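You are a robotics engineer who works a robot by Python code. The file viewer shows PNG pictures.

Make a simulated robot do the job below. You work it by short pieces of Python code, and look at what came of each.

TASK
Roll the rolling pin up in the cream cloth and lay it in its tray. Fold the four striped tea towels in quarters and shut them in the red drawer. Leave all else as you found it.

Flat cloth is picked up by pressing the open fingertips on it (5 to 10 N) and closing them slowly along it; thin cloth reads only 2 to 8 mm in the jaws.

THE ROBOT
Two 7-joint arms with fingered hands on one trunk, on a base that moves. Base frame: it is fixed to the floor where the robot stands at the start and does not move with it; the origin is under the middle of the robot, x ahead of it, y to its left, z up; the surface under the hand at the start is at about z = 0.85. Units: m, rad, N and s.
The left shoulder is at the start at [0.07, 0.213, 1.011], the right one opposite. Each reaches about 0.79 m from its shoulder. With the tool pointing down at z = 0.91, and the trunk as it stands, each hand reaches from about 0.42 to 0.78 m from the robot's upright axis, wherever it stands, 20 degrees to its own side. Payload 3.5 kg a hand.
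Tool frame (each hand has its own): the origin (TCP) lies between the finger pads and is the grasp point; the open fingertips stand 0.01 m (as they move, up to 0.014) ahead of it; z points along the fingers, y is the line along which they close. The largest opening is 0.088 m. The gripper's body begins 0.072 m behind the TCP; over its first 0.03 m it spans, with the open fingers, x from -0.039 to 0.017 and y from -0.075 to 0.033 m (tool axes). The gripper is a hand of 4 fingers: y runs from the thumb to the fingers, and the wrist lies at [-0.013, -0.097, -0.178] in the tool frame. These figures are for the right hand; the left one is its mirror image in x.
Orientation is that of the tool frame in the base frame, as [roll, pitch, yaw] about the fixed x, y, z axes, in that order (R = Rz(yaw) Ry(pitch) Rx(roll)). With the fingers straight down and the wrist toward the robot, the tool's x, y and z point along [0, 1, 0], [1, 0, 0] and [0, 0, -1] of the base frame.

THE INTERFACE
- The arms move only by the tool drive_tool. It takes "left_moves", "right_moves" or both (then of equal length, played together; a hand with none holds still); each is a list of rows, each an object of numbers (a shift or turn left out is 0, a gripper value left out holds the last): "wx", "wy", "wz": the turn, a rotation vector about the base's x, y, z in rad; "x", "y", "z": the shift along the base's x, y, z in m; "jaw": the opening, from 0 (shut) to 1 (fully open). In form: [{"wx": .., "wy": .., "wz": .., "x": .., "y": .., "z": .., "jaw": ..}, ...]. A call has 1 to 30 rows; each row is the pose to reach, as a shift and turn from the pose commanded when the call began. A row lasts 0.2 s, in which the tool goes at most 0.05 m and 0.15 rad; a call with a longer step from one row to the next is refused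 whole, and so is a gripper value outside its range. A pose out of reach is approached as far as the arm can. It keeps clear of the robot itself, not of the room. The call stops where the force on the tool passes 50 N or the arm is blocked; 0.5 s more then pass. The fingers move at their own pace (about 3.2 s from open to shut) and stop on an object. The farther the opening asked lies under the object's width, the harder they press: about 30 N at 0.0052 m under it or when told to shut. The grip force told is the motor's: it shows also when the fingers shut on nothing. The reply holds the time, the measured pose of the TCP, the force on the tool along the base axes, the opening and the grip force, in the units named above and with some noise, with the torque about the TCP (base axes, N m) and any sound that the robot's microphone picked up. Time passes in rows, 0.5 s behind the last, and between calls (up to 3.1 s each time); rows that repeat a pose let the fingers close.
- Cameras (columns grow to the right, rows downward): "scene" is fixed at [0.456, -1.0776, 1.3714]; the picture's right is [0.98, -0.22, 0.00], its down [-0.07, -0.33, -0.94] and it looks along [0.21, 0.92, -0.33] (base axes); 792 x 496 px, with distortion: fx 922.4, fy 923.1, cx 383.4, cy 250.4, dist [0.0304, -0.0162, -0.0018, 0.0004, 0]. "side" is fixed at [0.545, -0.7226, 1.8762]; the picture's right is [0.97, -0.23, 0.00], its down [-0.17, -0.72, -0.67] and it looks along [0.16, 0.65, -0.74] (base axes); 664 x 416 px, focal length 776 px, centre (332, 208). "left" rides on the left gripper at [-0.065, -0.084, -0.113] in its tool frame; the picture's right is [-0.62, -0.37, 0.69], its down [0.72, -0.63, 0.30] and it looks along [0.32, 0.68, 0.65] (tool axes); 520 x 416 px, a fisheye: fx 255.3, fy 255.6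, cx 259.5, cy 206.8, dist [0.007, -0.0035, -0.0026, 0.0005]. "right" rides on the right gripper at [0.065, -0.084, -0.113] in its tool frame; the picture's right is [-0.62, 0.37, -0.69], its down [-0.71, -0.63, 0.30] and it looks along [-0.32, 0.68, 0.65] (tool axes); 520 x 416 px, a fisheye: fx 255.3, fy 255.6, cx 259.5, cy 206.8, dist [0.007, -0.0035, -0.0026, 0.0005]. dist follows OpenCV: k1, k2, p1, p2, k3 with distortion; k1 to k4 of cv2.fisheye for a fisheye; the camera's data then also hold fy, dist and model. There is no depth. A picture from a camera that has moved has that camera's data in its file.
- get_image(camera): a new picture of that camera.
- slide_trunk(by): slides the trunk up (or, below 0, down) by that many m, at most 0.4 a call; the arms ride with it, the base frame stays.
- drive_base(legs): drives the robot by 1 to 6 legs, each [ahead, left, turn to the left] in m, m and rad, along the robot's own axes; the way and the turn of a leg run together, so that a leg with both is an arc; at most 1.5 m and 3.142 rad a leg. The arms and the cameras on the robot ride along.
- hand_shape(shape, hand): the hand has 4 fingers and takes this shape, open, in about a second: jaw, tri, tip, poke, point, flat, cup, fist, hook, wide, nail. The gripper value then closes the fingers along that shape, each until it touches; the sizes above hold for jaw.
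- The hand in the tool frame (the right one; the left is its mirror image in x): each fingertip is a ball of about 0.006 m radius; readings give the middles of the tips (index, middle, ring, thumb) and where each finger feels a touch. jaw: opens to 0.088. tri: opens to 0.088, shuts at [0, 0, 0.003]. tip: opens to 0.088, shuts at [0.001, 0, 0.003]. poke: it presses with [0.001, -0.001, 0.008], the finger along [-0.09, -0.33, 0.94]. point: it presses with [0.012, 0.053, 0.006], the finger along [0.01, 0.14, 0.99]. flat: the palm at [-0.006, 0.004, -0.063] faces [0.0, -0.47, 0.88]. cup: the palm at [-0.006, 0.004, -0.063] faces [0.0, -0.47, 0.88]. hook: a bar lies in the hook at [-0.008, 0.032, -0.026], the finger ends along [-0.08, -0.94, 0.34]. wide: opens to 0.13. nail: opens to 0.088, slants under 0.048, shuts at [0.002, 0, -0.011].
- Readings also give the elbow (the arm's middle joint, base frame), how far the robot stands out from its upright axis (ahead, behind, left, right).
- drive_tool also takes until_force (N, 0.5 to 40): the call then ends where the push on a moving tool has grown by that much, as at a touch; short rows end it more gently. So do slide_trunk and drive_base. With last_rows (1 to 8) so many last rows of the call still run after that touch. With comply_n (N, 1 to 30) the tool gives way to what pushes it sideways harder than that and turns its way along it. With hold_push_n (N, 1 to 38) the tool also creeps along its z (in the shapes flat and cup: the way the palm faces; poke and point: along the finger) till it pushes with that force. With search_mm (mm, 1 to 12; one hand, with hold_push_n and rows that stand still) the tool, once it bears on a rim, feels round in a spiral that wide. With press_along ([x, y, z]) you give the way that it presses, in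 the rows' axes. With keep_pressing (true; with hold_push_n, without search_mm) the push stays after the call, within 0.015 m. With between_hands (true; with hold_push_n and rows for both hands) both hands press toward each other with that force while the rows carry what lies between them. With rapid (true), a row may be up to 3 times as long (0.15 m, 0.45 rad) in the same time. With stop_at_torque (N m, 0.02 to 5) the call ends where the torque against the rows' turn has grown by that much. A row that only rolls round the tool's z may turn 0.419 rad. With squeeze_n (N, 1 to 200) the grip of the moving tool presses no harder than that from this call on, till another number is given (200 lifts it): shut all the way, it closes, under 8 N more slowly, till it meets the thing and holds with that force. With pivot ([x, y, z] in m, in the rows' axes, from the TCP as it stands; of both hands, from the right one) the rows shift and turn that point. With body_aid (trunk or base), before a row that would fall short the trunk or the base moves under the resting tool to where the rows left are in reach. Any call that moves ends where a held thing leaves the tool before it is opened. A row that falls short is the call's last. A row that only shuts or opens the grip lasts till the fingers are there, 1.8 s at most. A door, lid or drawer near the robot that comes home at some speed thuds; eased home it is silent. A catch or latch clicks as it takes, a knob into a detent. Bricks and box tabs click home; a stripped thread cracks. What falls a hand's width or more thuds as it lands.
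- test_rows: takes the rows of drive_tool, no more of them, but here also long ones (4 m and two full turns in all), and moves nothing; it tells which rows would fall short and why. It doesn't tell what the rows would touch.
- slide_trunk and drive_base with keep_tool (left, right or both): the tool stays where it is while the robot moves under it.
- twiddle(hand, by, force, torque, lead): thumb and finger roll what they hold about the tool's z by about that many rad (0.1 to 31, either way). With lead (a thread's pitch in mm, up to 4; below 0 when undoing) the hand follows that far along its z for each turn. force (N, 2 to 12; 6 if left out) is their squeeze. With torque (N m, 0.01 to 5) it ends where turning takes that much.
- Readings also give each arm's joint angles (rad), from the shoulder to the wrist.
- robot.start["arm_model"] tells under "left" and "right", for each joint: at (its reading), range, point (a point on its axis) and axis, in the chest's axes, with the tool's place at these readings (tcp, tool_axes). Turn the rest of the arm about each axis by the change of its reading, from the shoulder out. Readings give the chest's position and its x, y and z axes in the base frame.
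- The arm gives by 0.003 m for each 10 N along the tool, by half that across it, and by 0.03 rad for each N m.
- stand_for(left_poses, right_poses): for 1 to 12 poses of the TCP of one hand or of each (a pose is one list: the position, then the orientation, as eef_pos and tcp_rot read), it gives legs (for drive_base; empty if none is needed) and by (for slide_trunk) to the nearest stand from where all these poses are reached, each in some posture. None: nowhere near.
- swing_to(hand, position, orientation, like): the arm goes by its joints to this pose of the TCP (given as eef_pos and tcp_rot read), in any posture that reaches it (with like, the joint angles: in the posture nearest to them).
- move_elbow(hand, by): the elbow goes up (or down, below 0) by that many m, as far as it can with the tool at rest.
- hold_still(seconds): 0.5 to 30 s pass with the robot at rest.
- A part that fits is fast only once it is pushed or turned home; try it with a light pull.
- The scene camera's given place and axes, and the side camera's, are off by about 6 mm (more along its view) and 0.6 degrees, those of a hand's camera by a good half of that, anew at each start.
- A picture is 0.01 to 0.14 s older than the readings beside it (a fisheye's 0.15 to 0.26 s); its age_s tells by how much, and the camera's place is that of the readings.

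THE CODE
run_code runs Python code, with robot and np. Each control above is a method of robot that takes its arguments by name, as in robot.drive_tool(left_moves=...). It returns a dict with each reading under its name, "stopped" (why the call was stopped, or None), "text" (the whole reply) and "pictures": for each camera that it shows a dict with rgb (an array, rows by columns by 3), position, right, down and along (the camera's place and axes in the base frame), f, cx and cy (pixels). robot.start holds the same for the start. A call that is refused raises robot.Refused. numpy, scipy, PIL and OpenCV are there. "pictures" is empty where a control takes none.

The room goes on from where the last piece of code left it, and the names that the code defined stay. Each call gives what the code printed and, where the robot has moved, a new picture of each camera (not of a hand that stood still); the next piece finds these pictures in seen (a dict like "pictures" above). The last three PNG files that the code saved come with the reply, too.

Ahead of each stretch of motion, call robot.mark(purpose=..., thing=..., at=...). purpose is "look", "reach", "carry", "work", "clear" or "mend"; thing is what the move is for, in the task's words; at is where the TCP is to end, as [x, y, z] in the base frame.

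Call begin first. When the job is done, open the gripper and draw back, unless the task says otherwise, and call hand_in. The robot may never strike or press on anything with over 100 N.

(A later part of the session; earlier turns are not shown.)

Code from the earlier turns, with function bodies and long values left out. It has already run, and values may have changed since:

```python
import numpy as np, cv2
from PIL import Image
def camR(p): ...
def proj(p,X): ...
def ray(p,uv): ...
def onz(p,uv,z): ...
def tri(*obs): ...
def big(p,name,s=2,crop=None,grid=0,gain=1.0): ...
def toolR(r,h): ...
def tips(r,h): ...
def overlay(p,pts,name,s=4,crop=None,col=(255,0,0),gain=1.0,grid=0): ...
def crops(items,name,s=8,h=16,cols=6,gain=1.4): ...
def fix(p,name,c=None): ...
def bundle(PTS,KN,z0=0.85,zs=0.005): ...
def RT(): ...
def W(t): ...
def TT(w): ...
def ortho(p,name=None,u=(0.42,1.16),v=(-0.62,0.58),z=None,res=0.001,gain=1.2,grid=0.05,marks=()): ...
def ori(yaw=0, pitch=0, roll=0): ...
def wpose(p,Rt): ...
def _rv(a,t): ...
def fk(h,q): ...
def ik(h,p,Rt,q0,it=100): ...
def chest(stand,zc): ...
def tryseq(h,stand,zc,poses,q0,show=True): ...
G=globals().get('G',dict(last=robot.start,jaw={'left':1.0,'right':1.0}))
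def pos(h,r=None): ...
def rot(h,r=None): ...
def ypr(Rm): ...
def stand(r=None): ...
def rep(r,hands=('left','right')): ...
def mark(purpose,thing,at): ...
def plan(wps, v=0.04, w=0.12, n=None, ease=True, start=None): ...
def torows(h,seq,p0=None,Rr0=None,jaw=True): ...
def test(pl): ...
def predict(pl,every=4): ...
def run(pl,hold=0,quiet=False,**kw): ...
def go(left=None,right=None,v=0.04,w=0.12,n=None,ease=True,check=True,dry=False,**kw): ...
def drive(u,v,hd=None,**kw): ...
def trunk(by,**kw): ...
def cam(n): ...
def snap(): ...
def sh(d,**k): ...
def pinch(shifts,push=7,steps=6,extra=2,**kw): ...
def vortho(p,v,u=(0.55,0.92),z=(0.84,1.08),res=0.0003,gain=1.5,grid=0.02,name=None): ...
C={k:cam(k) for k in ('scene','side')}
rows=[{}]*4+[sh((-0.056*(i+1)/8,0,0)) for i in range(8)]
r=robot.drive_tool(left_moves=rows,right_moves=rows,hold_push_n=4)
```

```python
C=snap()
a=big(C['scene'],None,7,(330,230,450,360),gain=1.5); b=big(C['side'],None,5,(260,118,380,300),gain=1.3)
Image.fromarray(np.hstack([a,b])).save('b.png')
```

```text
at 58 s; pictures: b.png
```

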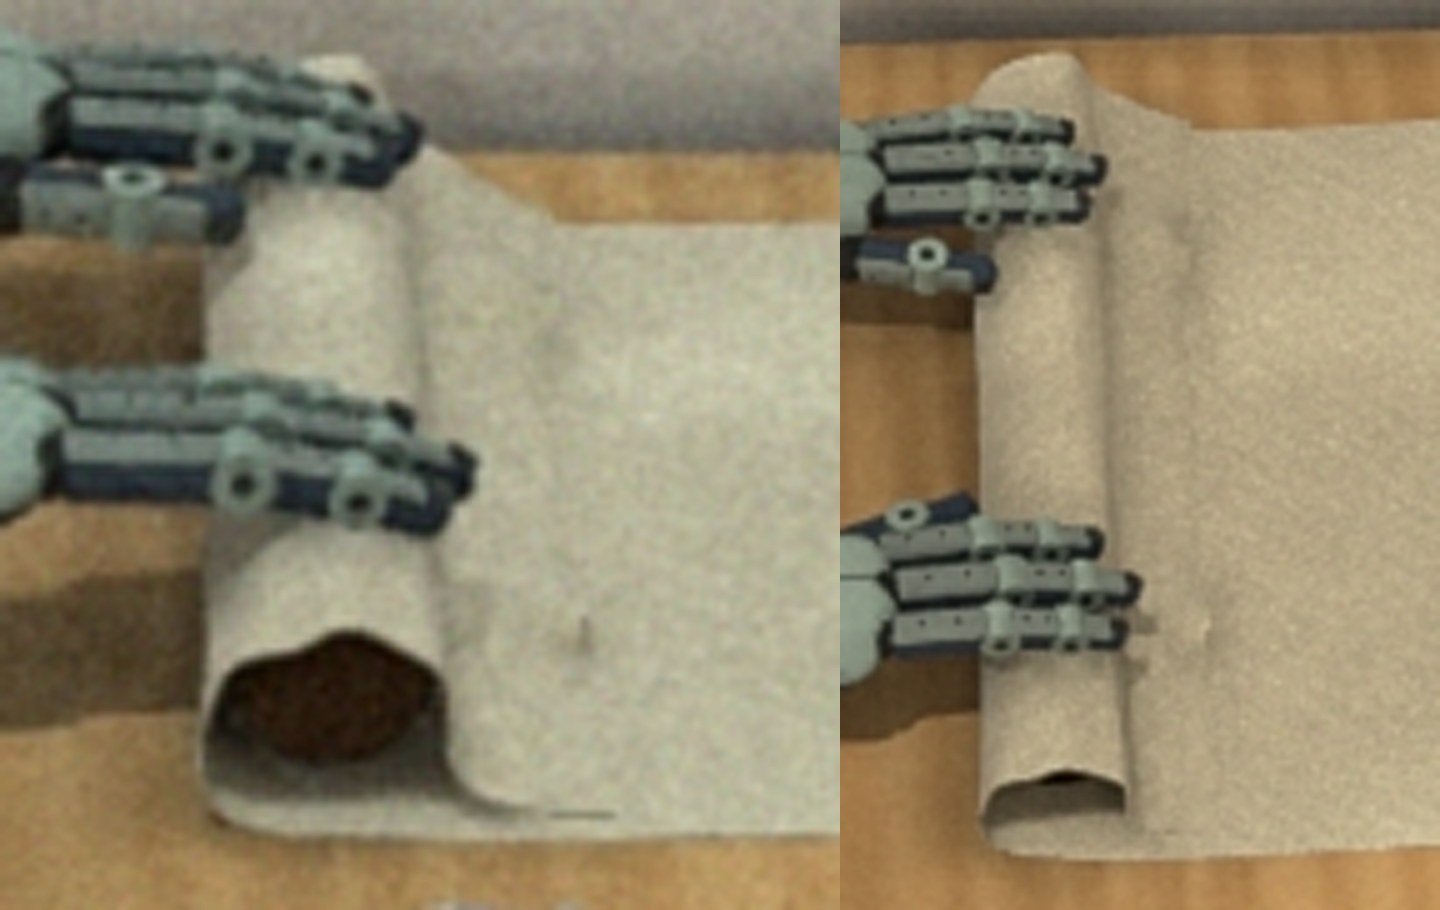

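```python
mark('work','rolling pin',(0.73,0.395,0.838))
rows=[sh((0.11*(i+1)/11,0,0)) for i in range(11)]
r=robot.drive_tool(left_moves=rows,right_moves=rows,hold_push_n=4); rep(r)
C={k:cam(k) for k in ('scene','side')}
a=big(C['scene'],None,7,(370,230,490,360),gain=1.5); b=big(C['side'],None,5,(290,118,410,300),gain=1.3)
Image.fromarray(np.hstack([a,b])).save('b.png')
```

```text
t=60.7 stopped: None | stand [ 0.133  0.116 11.485] zc 1.072
   * left_touch : [None, None, None, [-0.0242, 0.0131, -0.049]]
   * right_touch : [None, None, None, [0.027, 0.0193, -0.0457]]
   * left joints allow a turn about the tool's z of : [4.189, -0.698]
   * right joints allow a turn about the tool's z of : [0.873, -3.84]
   left [0.7302 0.3944 0.8486] ypr [ 9.5 28.2 -0.5] w 0.0805 g 0.0 F [-1.1 -0.6  4.8] elb [0.4  0.44 1.2 ] q [ 2.13  0.19  0.35  1.75  0.2   0.74 -0.22]
   right [0.7306 0.2174 0.8449] ypr [ 8.5 28.4  0.7] w 0.0 g 0.1 F [0.6 0.6 7.1] elb [0.49 0.05 1.18] q [ 2.06 -0.18  0.63  1.66  0.87  0.7   0.38]
at 61 s; pictures: scene, right, left, side, b.png
```

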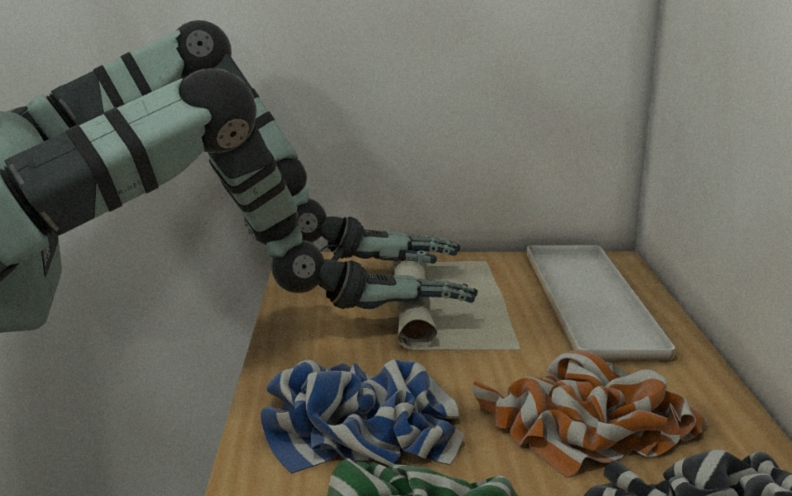

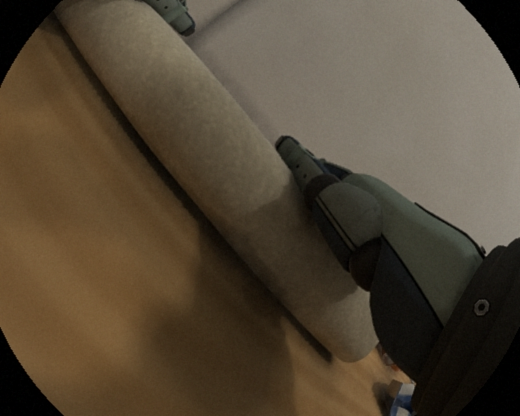

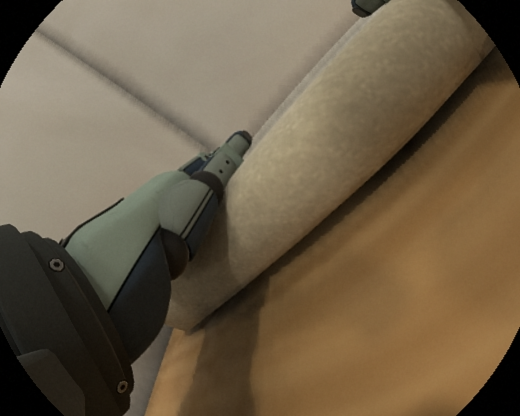

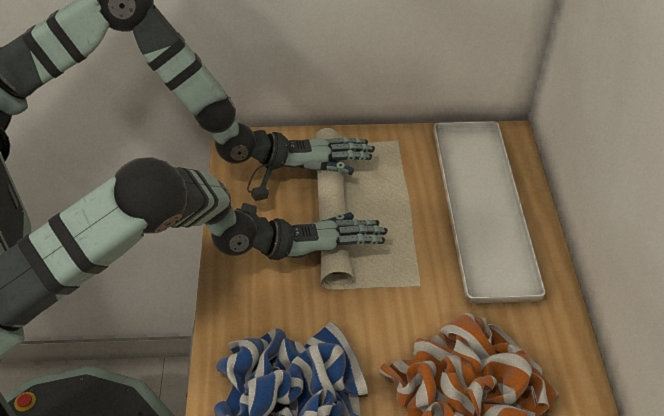

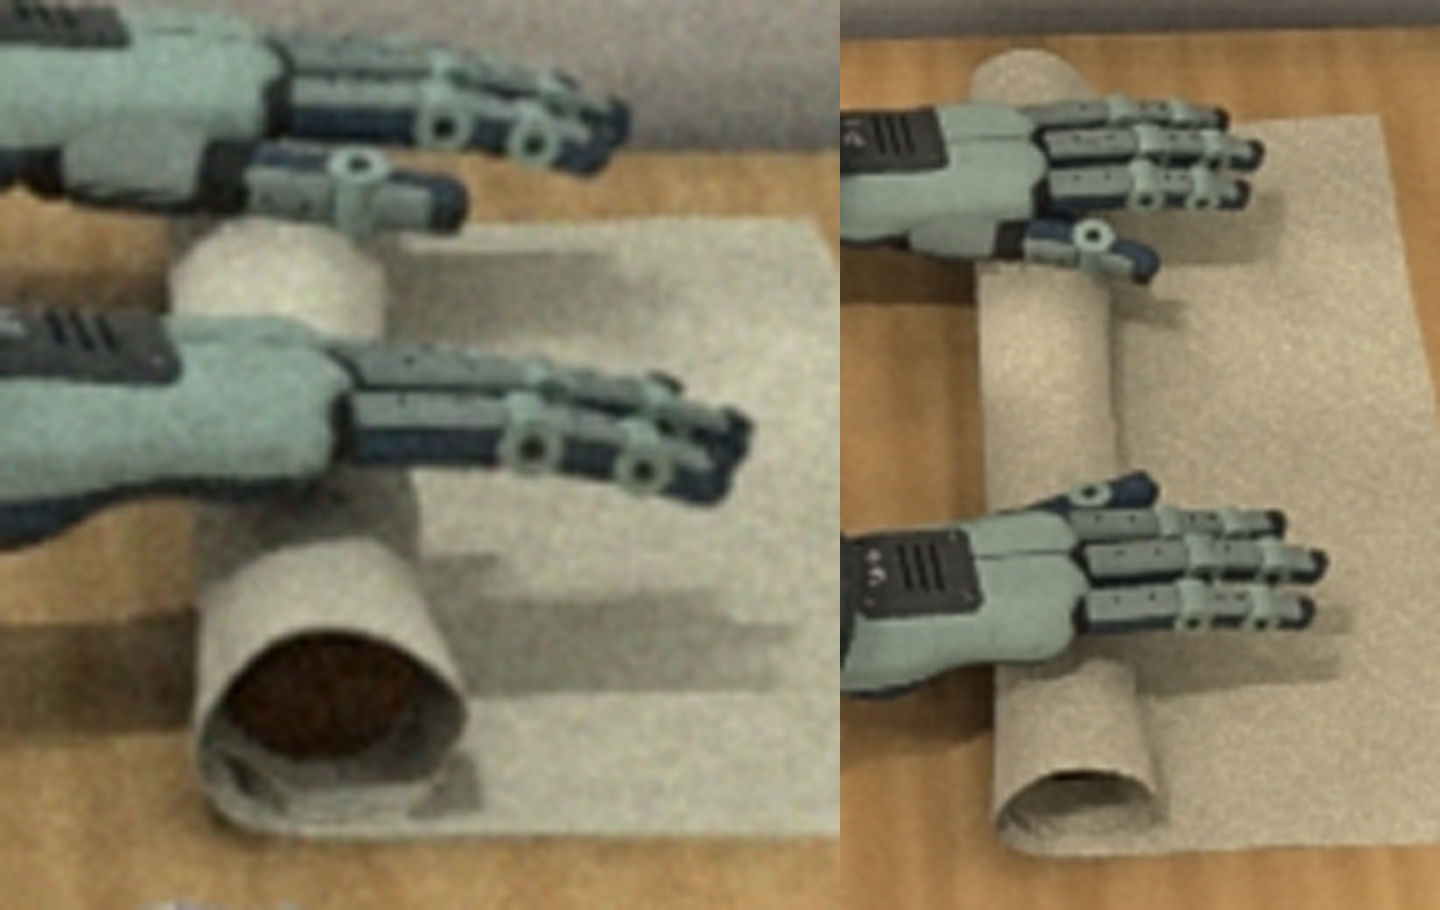

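```python
mark('work','rolling pin',(0.84,0.395,0.848))
rows=[sh((0.112*(i+1)/9,0,0)) for i in range(9)]
r=robot.drive_tool(left_moves=rows,right_moves=rows,hold_push_n=4); rep(r)
C={k:cam(k) for k in ('scene','side')}
a=big(C['scene'],None,7,(410,230,530,360),gain=1.5); b=big(C['side'],None,5,(320,118,440,300),gain=1.3)
Image.fromarray(np.hstack([a,b])).save('b.png')
```

```text
t=63.7 stopped: None | stand [ 0.133  0.116 11.485] zc 1.072
   * left joints allow a turn about the tool's z of : [1.047, -0.873]
   * right joints allow a turn about the tool's z of : [0.698, -1.571]
   left [0.8433 0.3947 0.8471] ypr [ 9.1 27.9  0.1] w 0.0805 g 0.2 F [ 0.3 -0.4  0.9] elb [0.44 0.4  1.14] q [ 1.89  0.05  0.38  1.13  0.2   0.38 -0.26]
   right [0.8431 0.2175 0.842 ] ypr [ 8.9 27.9  0. ] w 0.0 g 0.2 F [-0.6  1.2  0.9] elb [0.5  0.04 1.14] q [ 1.91 -0.17  0.45  1.18  0.52  0.45  0.03]
at 64 s; pictures: scene, right, left, side, b.png
```

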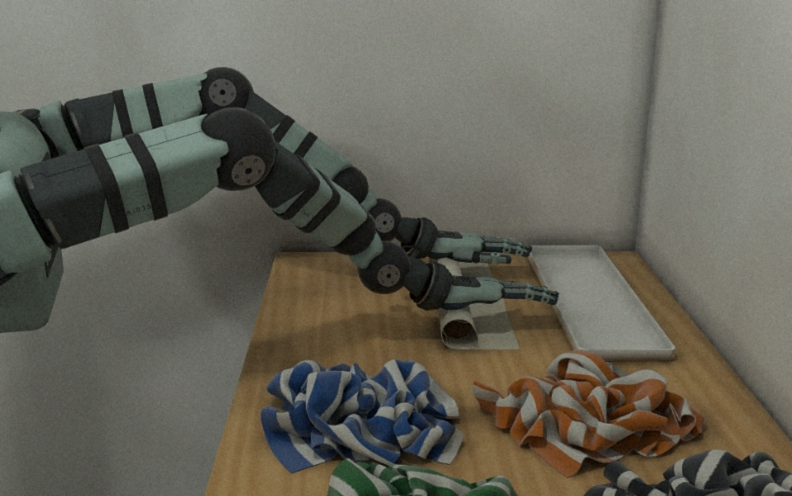

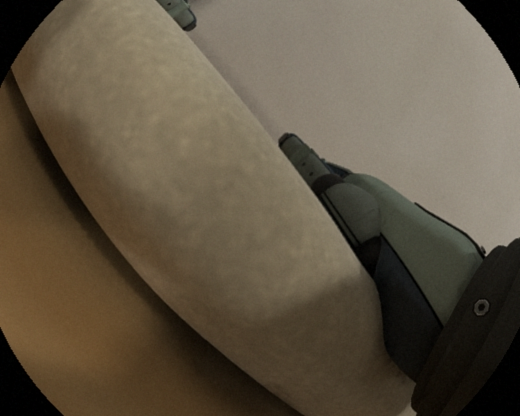

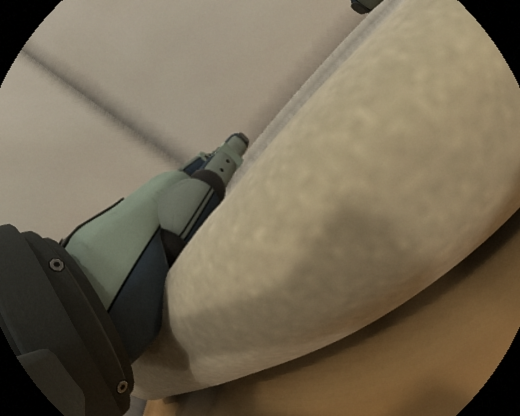

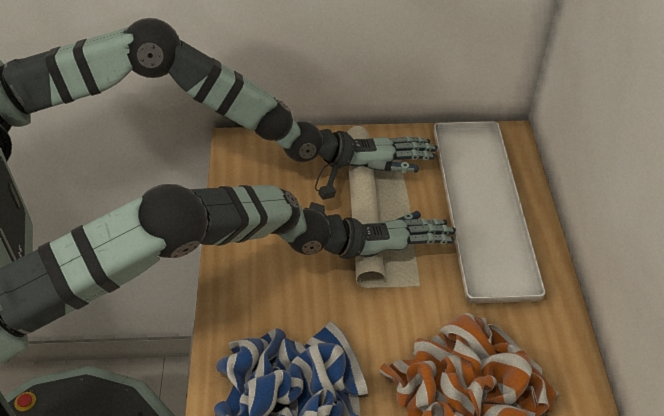

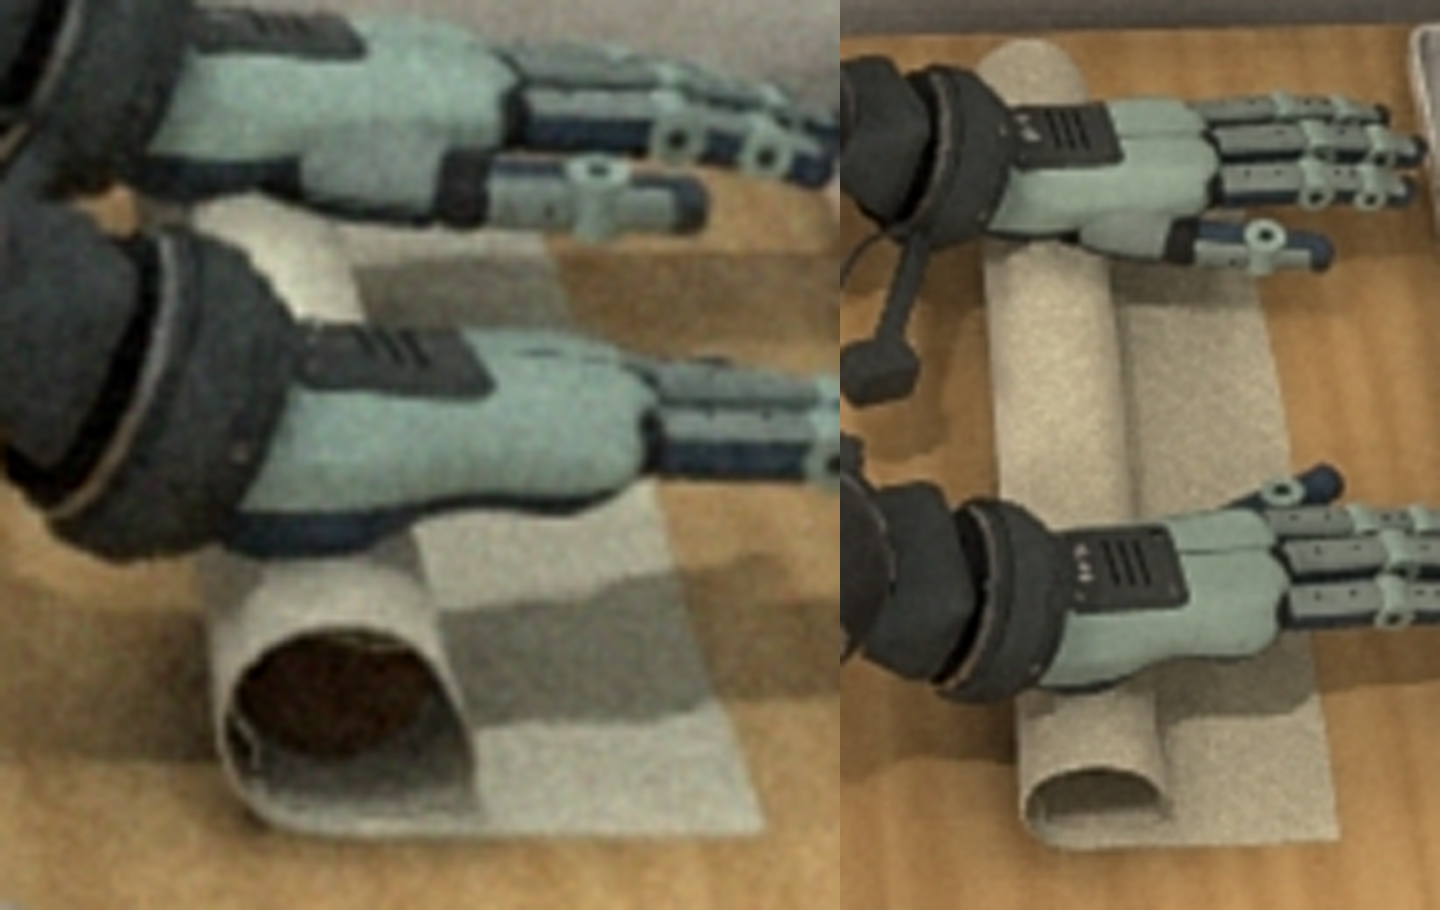

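```python
mark('reach','rolling pin',(0.75,0.395,0.86))
r=go(left=[((0.838,0.395,0.868),),((0.752,0.395,0.866),ori(12,28))],right=[((0.838,0.218,0.864),),((0.752,0.218,0.862),ori(14,28))],v=[0.015,0.035])
r=drive(0.265,0.12,keep_tool='both')
C={k:cam(k) for k in ('scene','side')}
ortho(C['side'],'b.png',z=0.877,u=(0.65,0.95),v=(0.1,0.55),res=0.0005)
```

```text
t=65.3 stopped: None | stand [ 0.133  0.116 11.485] zc 1.072
   * left joints allow a turn about the tool's z of : [2.618, -1.571]
   * right joints allow a turn about the tool's z of : [1.047, -2.967]
   left [0.7517 0.3948 0.8669] ypr [12.  28.1 -0.2] w 0.0805 g 0.1 F [-0.1 -0.2 -0.1] elb [0.4  0.43 1.21] q [ 2.14  0.15  0.39  1.68  0.32  0.66 -0.14]
   right [0.7525 0.218  0.8627] ypr [14.1 28.4 -0.1] w 0.0 g 0.1 F [-0.5  0.6 -0.3] elb [0.48 0.03 1.2 ] q [ 2.13 -0.14  0.55  1.66  0.64  0.66  0.19]
t=68.8 stopped: None | stand [ 0.262  0.121 11.543] zc 1.071
   left [0.7506 0.3943 0.8663] ypr [12.1 27.9 -0.2] w 0.0805 g 0.1 F [ 0.  -0.5  0.3] elb [0.5  0.45 1.24] q [2.3  0.26 0.4  2.23 0.54 1.01 0.08]
   right [0.751  0.2175 0.862 ] ypr [14.1 28.2 -0.1] w 0.0 g 0.0 F [-0.3  0.6  0. ] elb [0.58 0.08 1.22] q [ 2.2  -0.32  0.78  2.08  1.24  0.74  0.87]
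at 69 s; pictures: scene, right, left, side, b.png
```

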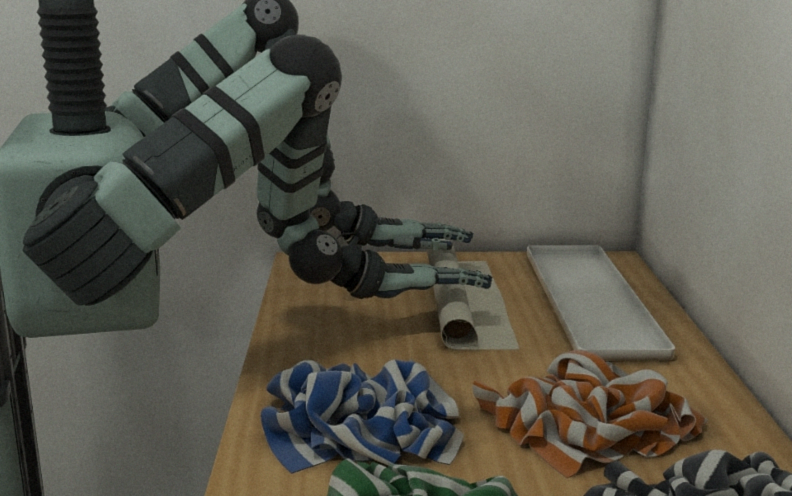

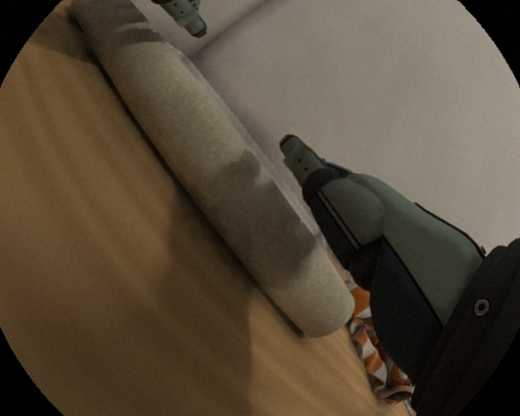

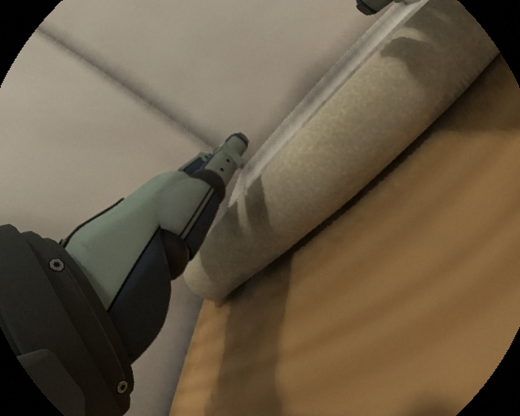

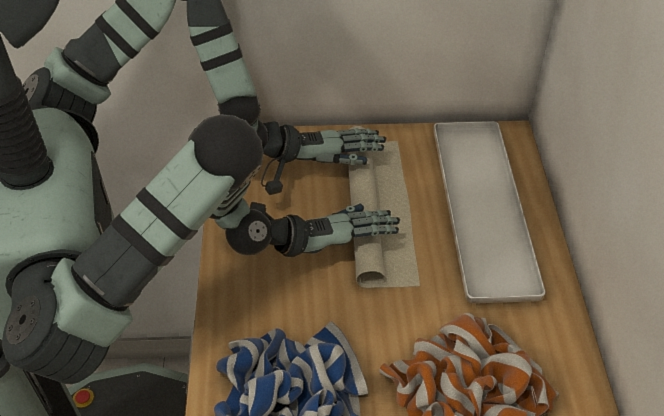

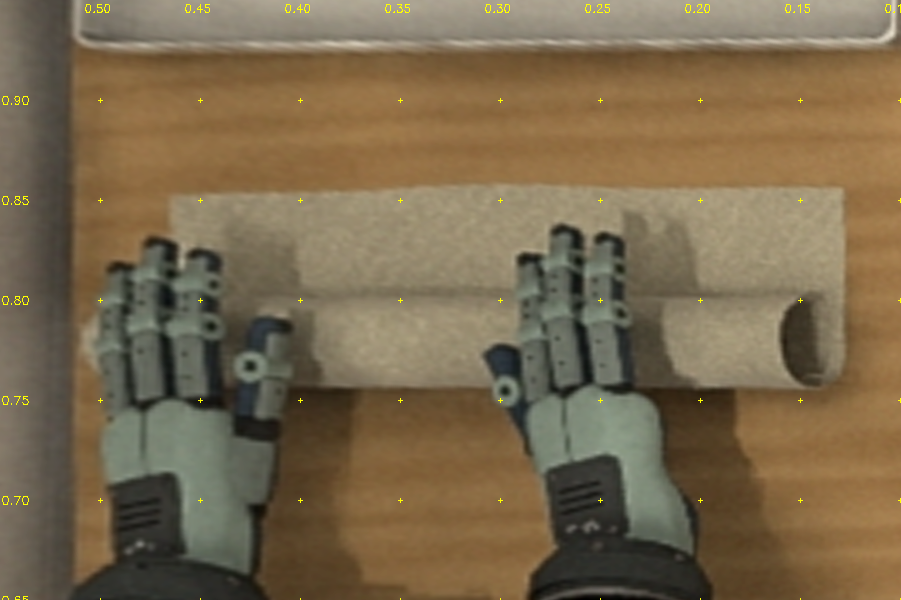

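```python
mark('work','rolling pin',(0.927,0.395,0.847))
r=go(left=[((0.751,0.394,0.850),)],right=[((0.751,0.218,0.846),)],v=0.008,quiet=True)
rows=[{}]*2+[sh((0.178*(i+1)/14,0,0)) for i in range(14)]
r=robot.drive_tool(left_moves=rows,right_moves=rows,hold_push_n=4); rep(r)
C={k:cam(k) for k in ('scene','side')}
a=big(C['scene'],None,7,(460,230,580,360),gain=1.5); b=big(C['side'],None,5,(360,118,480,300),gain=1.3)
Image.fromarray(np.hstack([a,b])).save('b.png')
```

```text
t=73.6 stopped: None | stand [ 0.262  0.121 11.543] zc 1.072
   * left joints allow a turn about the tool's z of : [1.571, -1.047]
   * right joints allow a turn about the tool's z of : [0.873, -1.745]
   left [0.9298 0.3929 0.8478] ypr [11.8 27.8 -0.1] w 0.0805 g 0.0 F [ 0.2 -0.9  1.8] elb [0.56 0.41 1.17] q [ 2.01  0.07  0.38  1.41  0.29  0.54 -0.15]
   right [0.9294 0.2172 0.8438] ypr [14.  28.1 -0.1] w 0.0 g 0.1 F [-0.6  0.4  1.1] elb [0.62 0.04 1.18] q [ 2.04 -0.17  0.41  1.47  0.46  0.57  0.11]
at 74 s; pictures: scene, right, left, side, b.png
```

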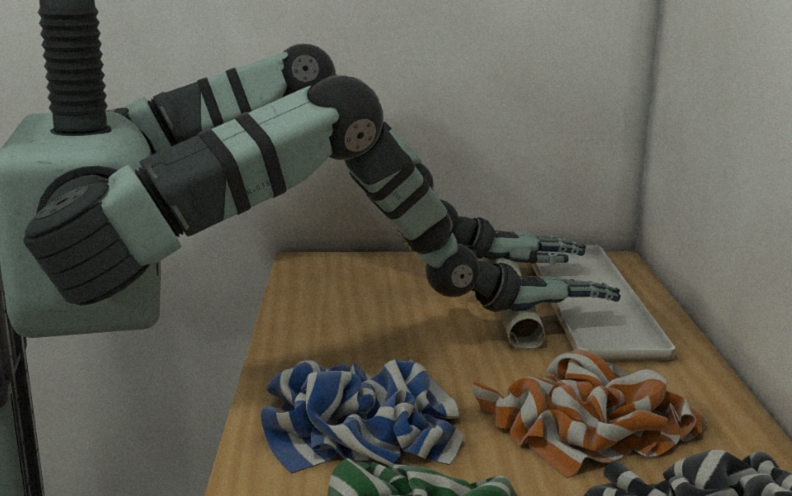

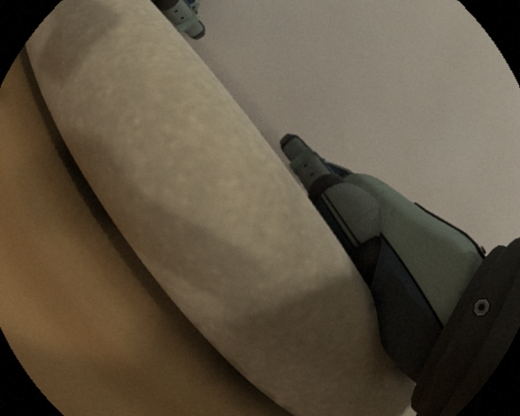

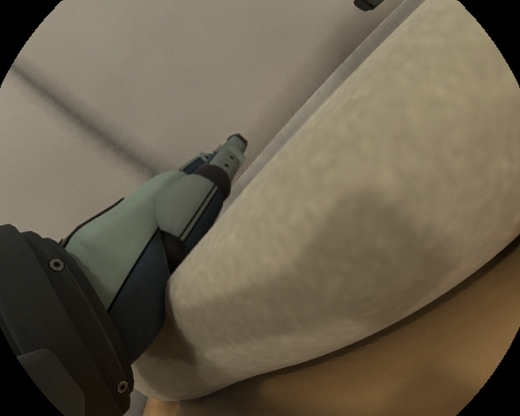

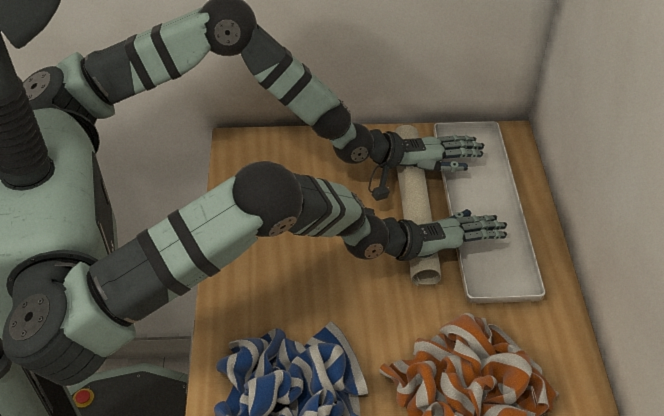

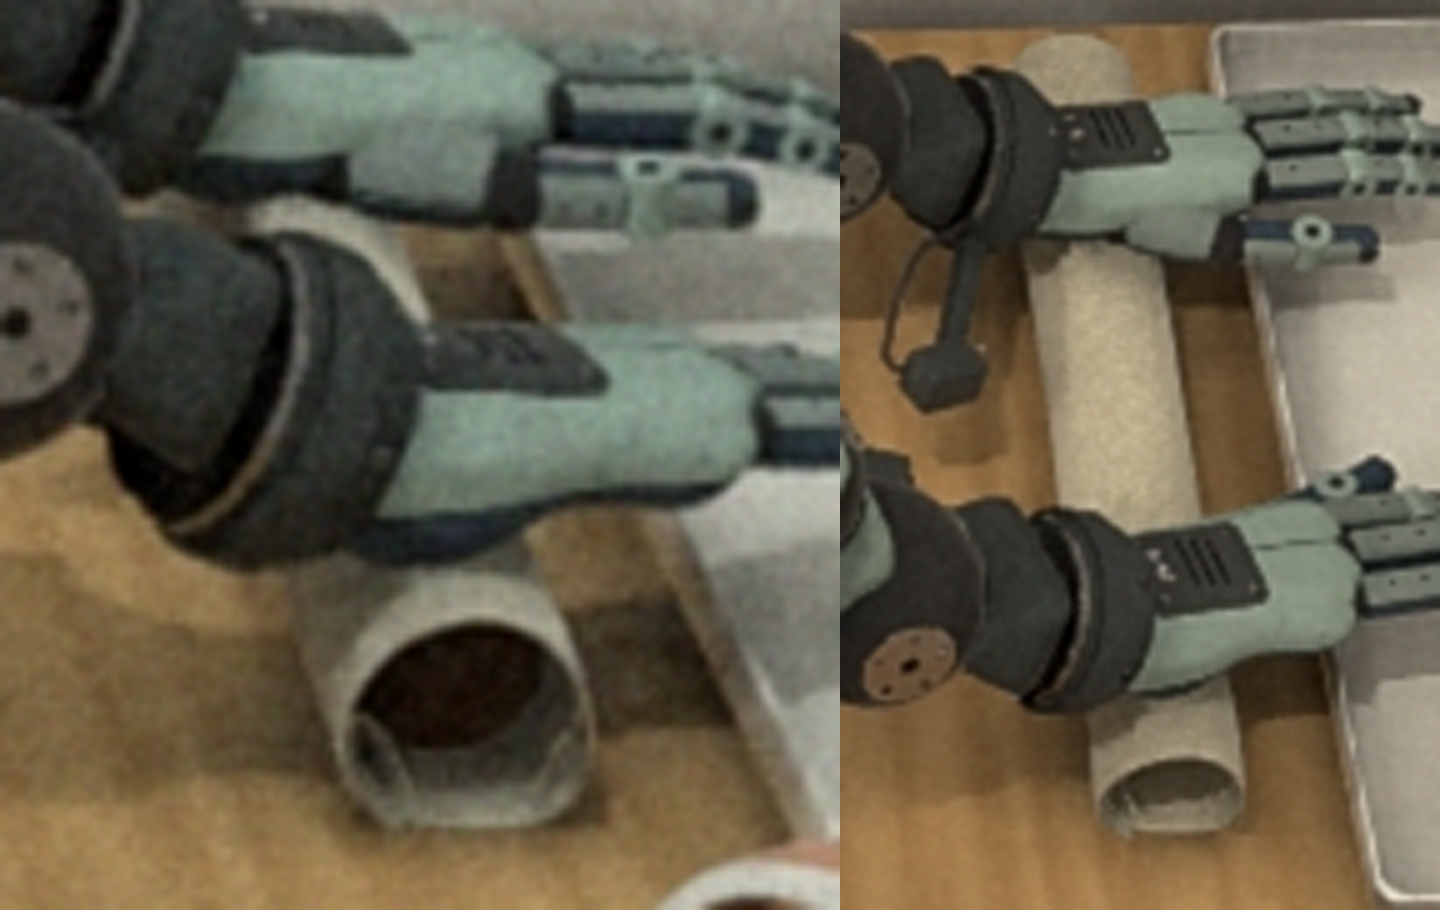

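```python
mark('reach','rolling pin',(0.868,0.40,0.95))
r=go(left=[((0.925,0.393,0.875),),((0.885,0.398,0.925),ori(4,18)),((0.868,0.402,0.945),ori(0,8))],right=[((0.925,0.217,0.871),),((0.885,0.22,0.922),ori(5,18)),((0.868,0.225,0.942),ori(0,8))],v=[0.015,0.03,0.03])
r=robot.hand_shape(shape='jaw',hand='left'); r=robot.hand_shape(shape='jaw',hand='right'); rep(r); G['jaw']=dict(left=1.0,right=1.0)
C={k:cam(k) for k in ('scene','side')}
ortho(C['side'],'b.png',z=0.877,u=(0.75,1.08),v=(0.08,0.55),res=0.0005)
```

```text
t=75.7 stopped: None | stand [ 0.262  0.121 11.543] zc 1.071
   * left joints allow a turn about the tool's z of : [1.571, -0.873]
   * right joints allow a turn about the tool's z of : [0.175, -2.269]
   left [0.8672 0.403  0.946 ] ypr [ 0.3  8.  -0.1] w 0.0805 g 0.0 F [ 0.4 -0.2 -0.1] elb [0.49 0.44 1.26] q [ 2.38  0.2   0.34  1.54  0.21 -0.09 -0.34]
   right [0.8675 0.2255 0.9423] ypr [-0.   8.1 -0. ] w 0.0 g 0.0 F [-0.4  0.3 -0.5] elb [0.58 0.04 1.25] q [ 2.33 -0.19  0.66  1.43  0.81 -0.1   0.23]
t=77.7 stopped: None | stand [ 0.262  0.121 11.543] zc 1.071
   left [0.8674 0.4026 0.9456] ypr [ 0.1  8.1 -0. ] w 0.0785 g 0.0 F [ 0.1 -0.3  0. ] elb [0.49 0.44 1.26] q [ 2.38  0.2   0.34  1.54  0.21 -0.09 -0.35]
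   right [0.8675 0.2257 0.9417] ypr [ 0.1  8.2 -0.1] w 0.0815 g 0.0 F [-0.5  0.5 -0.7] elb [0.58 0.04 1.25] q [ 2.33 -0.19  0.66  1.44  0.81 -0.1   0.23]
at 79 s; pictures: scene, right, left, side, b.png
```

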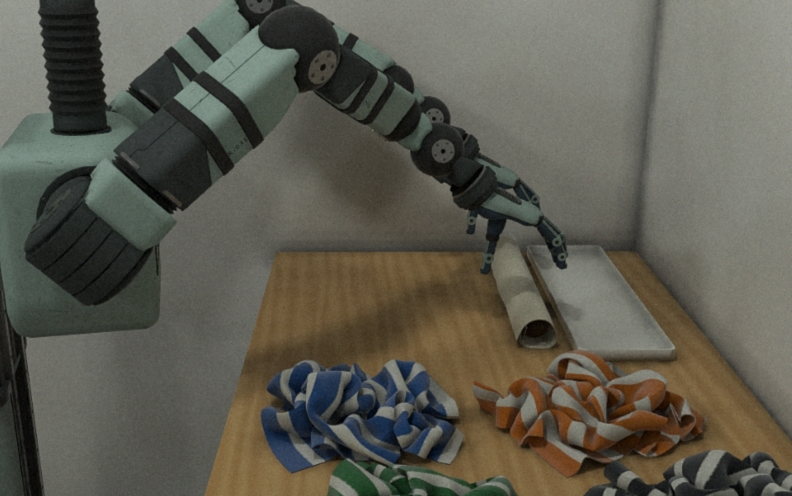

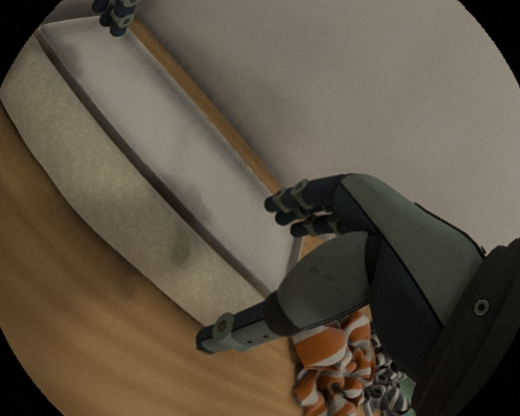

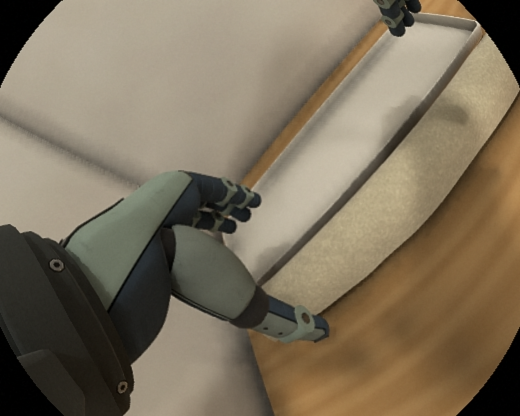

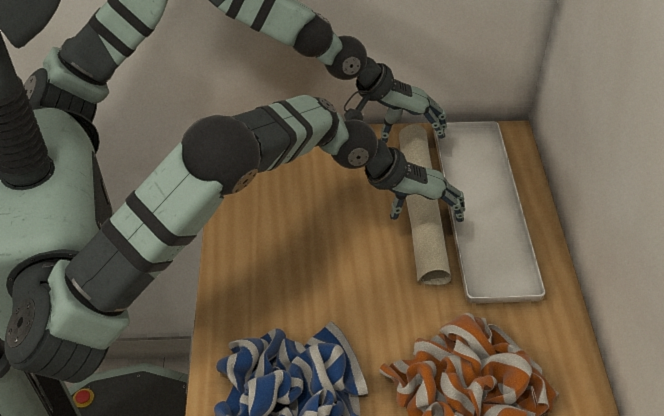

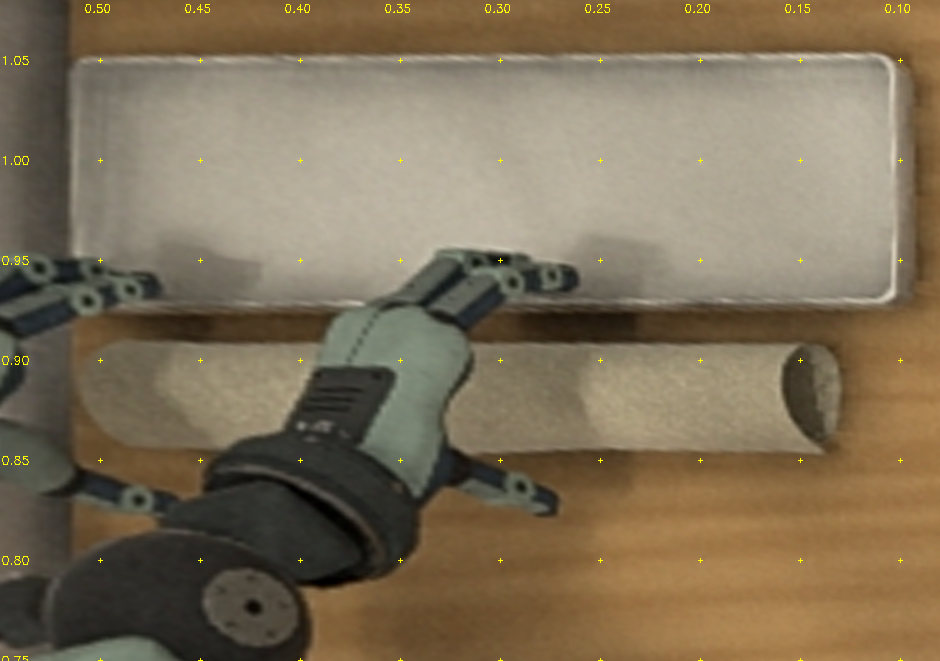

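```python
vortho(C['scene'],0.15,u=(0.82,0.97),z=(0.83,0.93),res=0.00015,grid=0.01,name='a.png')
print(TT(onz(C['scene'],(536.5,327),0.876)))
```

```text
[0.88533262 0.1654697  0.876     ]
at 79 s; pictures: a.png
```

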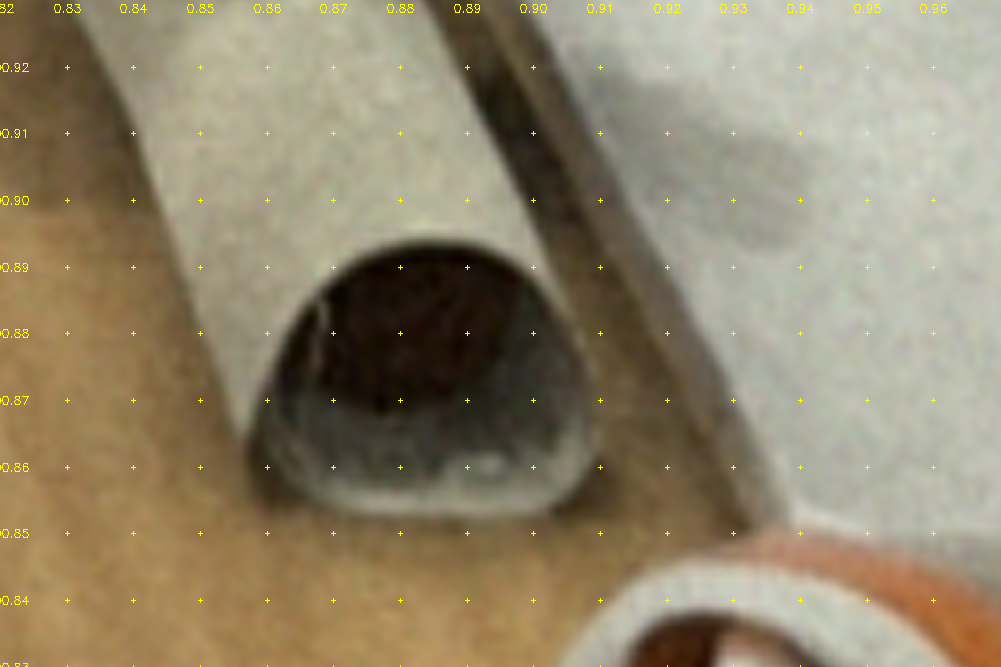

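```python
mark('reach','rolling pin',(0.883,0.402,0.877))
r=go(left=[((0.883,0.402,0.91),ori(0,0),0.67),((0.883,0.402,0.877),None,0.67)],right=[((0.883,0.228,0.907),ori(0,0),0.67),((0.883,0.228,0.874),None,0.67)],v=[0.008,0.014])
rows=[sh((0.001,0,0),jaw=0.5),sh((0.001,0,0),jaw=0.0)]
r=robot.drive_tool(left_moves=rows,right_moves=rows,squeeze_n=12); G['jaw']=dict(left=0.0,right=0.0); rep(r); print(r['left_fingertips'],r['right_fingertips'])
```

```text
t=82.2 stopped: None | stand [ 0.262  0.121 11.543] zc 1.072
   * left_touch : [None, [0.0088, 0.0439, 0.0011], None, None]
   * left joints allow a turn about the tool's z of : [1.047, -0.873]
   * right joints allow a turn about the tool's z of : [0.349, -1.745]
   left [0.8823 0.4018 0.8765] ypr [0.1 0.3 0.3] w 0.0614 g 0.1 F [-0.3 -0.4  0.5] elb [0.53 0.42 1.22] q [ 2.17  0.13  0.33  1.33  0.21 -0.21 -0.35]
   right [0.8823 0.2282 0.8743] ypr [0.1 0.  0.1] w 0.0614 g 0.0 F [-0.5  0.5 -0.5] elb [0.61 0.05 1.2 ] q [ 2.13 -0.21  0.6   1.24  0.74 -0.19  0.16]
t=85.7 stopped: None | stand [ 0.262  0.121 11.543] zc 1.071
   * right_touch : [[0.0048, 0.0045, 0.003], None, None, None]
   * left joints allow a turn about the tool's z of : [1.047, -0.873]
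   * right joints allow a turn about the tool's z of : [0.349, -1.745]
   left [0.8843 0.4019 0.8768] ypr [-0.1  0.2  0.2] w 0.037 g 11.8 F [ 0.2 -0.3  1.2] elb [0.53 0.42 1.21] q [ 2.17  0.13  0.33  1.31  0.21 -0.22 -0.35]
   right [0.8839 0.2281 0.874 ] ypr [ 0.3 -0.   0.2] w 0.0376 g 11.7 F [-0.5 -0.2 -0.1] elb [0.61 0.05 1.2 ] q [ 2.13 -0.21  0.59  1.24  0.74 -0.19  0.15]
[[-0.0059, 0.0086, 0.0036], [0.0088, 0.0093, 0.0042], [0.0243, 0.0092, 0.0015], [-0.0013, -0.0447, 0.0025]] [[0.0041, 0.0092, 0.0036], [-0.0104, 0.01, 0.0039], [-0.0243, 0.0097, 0.0018], [-0.0001, -0.0443, 0.0024]]
at 86 s; pictures: scene, right, left, side
```

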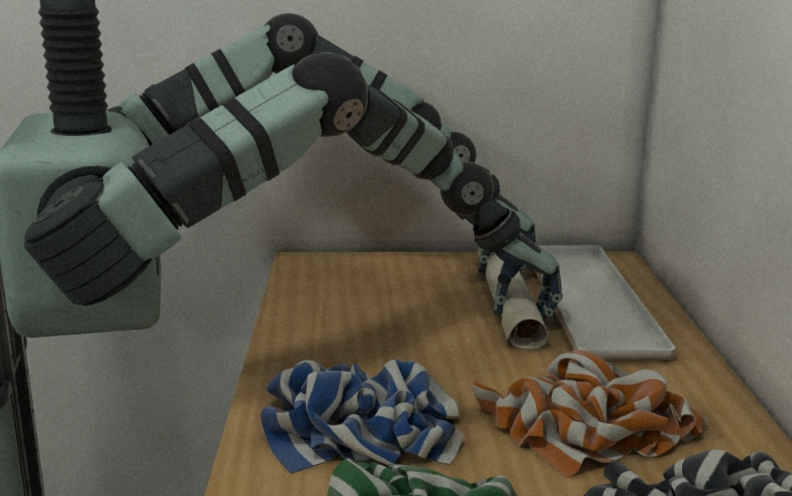

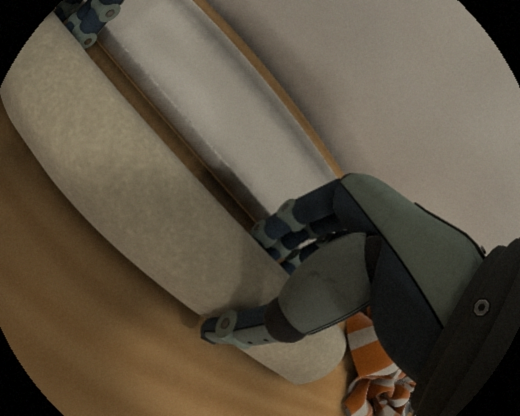

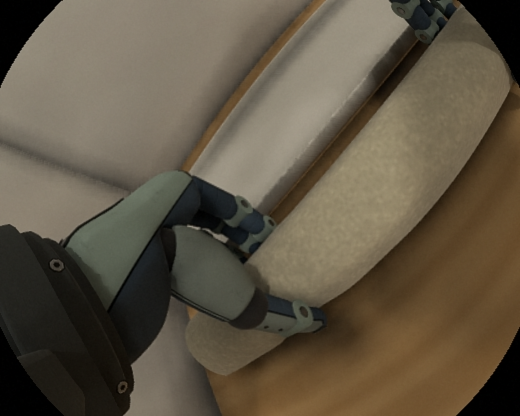

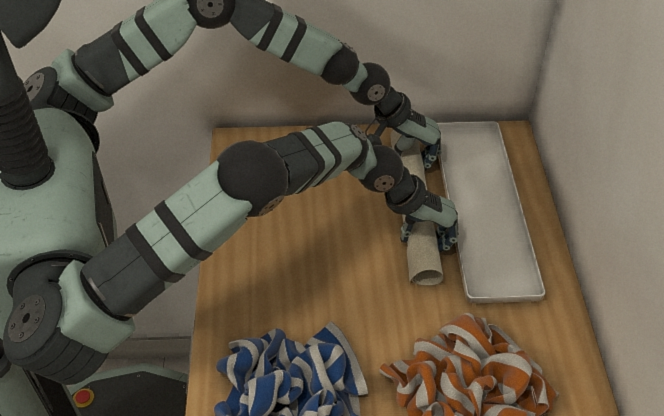

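```python
mark('carry','rolling pin',(1.01,0.402,0.895))
r=go(left=[((0.888,0.402,0.91),ori(0,2)),((0.95,0.402,0.925),ori(0,10)),((1.012,0.402,0.915),ori(0,17)),((1.012,0.402,0.902),ori(0,17))],
     right=[((0.888,0.228,0.907),ori(0,2)),((0.95,0.228,0.922),ori(0,10)),((1.012,0.228,0.912),ori(0,17)),((1.012,0.228,0.899),ori(0,17))],v=[0.012,0.02,0.02,0.008])
print(r['left_fingertips'],r['right_fingertips'])
C={k:cam(k) for k in ('scene','side')}
vortho(C['scene'],0.15,u=(0.92,1.07),z=(0.84,0.94),res=0.00015,grid=0.01,name='a.png')
```

```text
t=88.6 stopped: None | stand [ 0.262  0.121 11.543] zc 1.072
   * left_touch : [[-0.0063, 0.0041, 0.0036], None, None, None]
   * right_touch : [[0.0047, 0.004, 0.003], None, None, None]
   * left joints allow a turn about the tool's z of : [0.175, -0.524]
   * right joints allow a turn about the tool's z of : [0.0, -1.047]
   left [1.0141 0.4025 0.9007] ypr [ 0.2 16.8 -0.2] w 0.0366 g 12.4 F [ 0.1  0.6 -1.6] elb [0.58 0.39 1.11] q [ 1.79 -0.01  0.33  0.55  0.1  -0.31 -0.36]
   right [1.0147 0.23   0.8998] ypr [-0.4 16.9 -0.1] w 0.038 g 12.2 F [-1.2 -0.2 -2. ] elb [0.62 0.09 1.11] q [ 1.8  -0.34  0.29  0.52  0.64 -0.26  0.01]
[[-0.0059, 0.0086, 0.0036], [0.0088, 0.0093, 0.0042], [0.0243, 0.0092, 0.0015], [-0.0013, -0.0447, 0.0025]] [[0.0041, 0.0092, 0.0036], [-0.0103, 0.0108, 0.0043], [-0.0244, 0.0112, 0.002], [-0.0008, -0.0442, 0.0017]]
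at 89 s; pictures: scene, right, left, side, a.png
```

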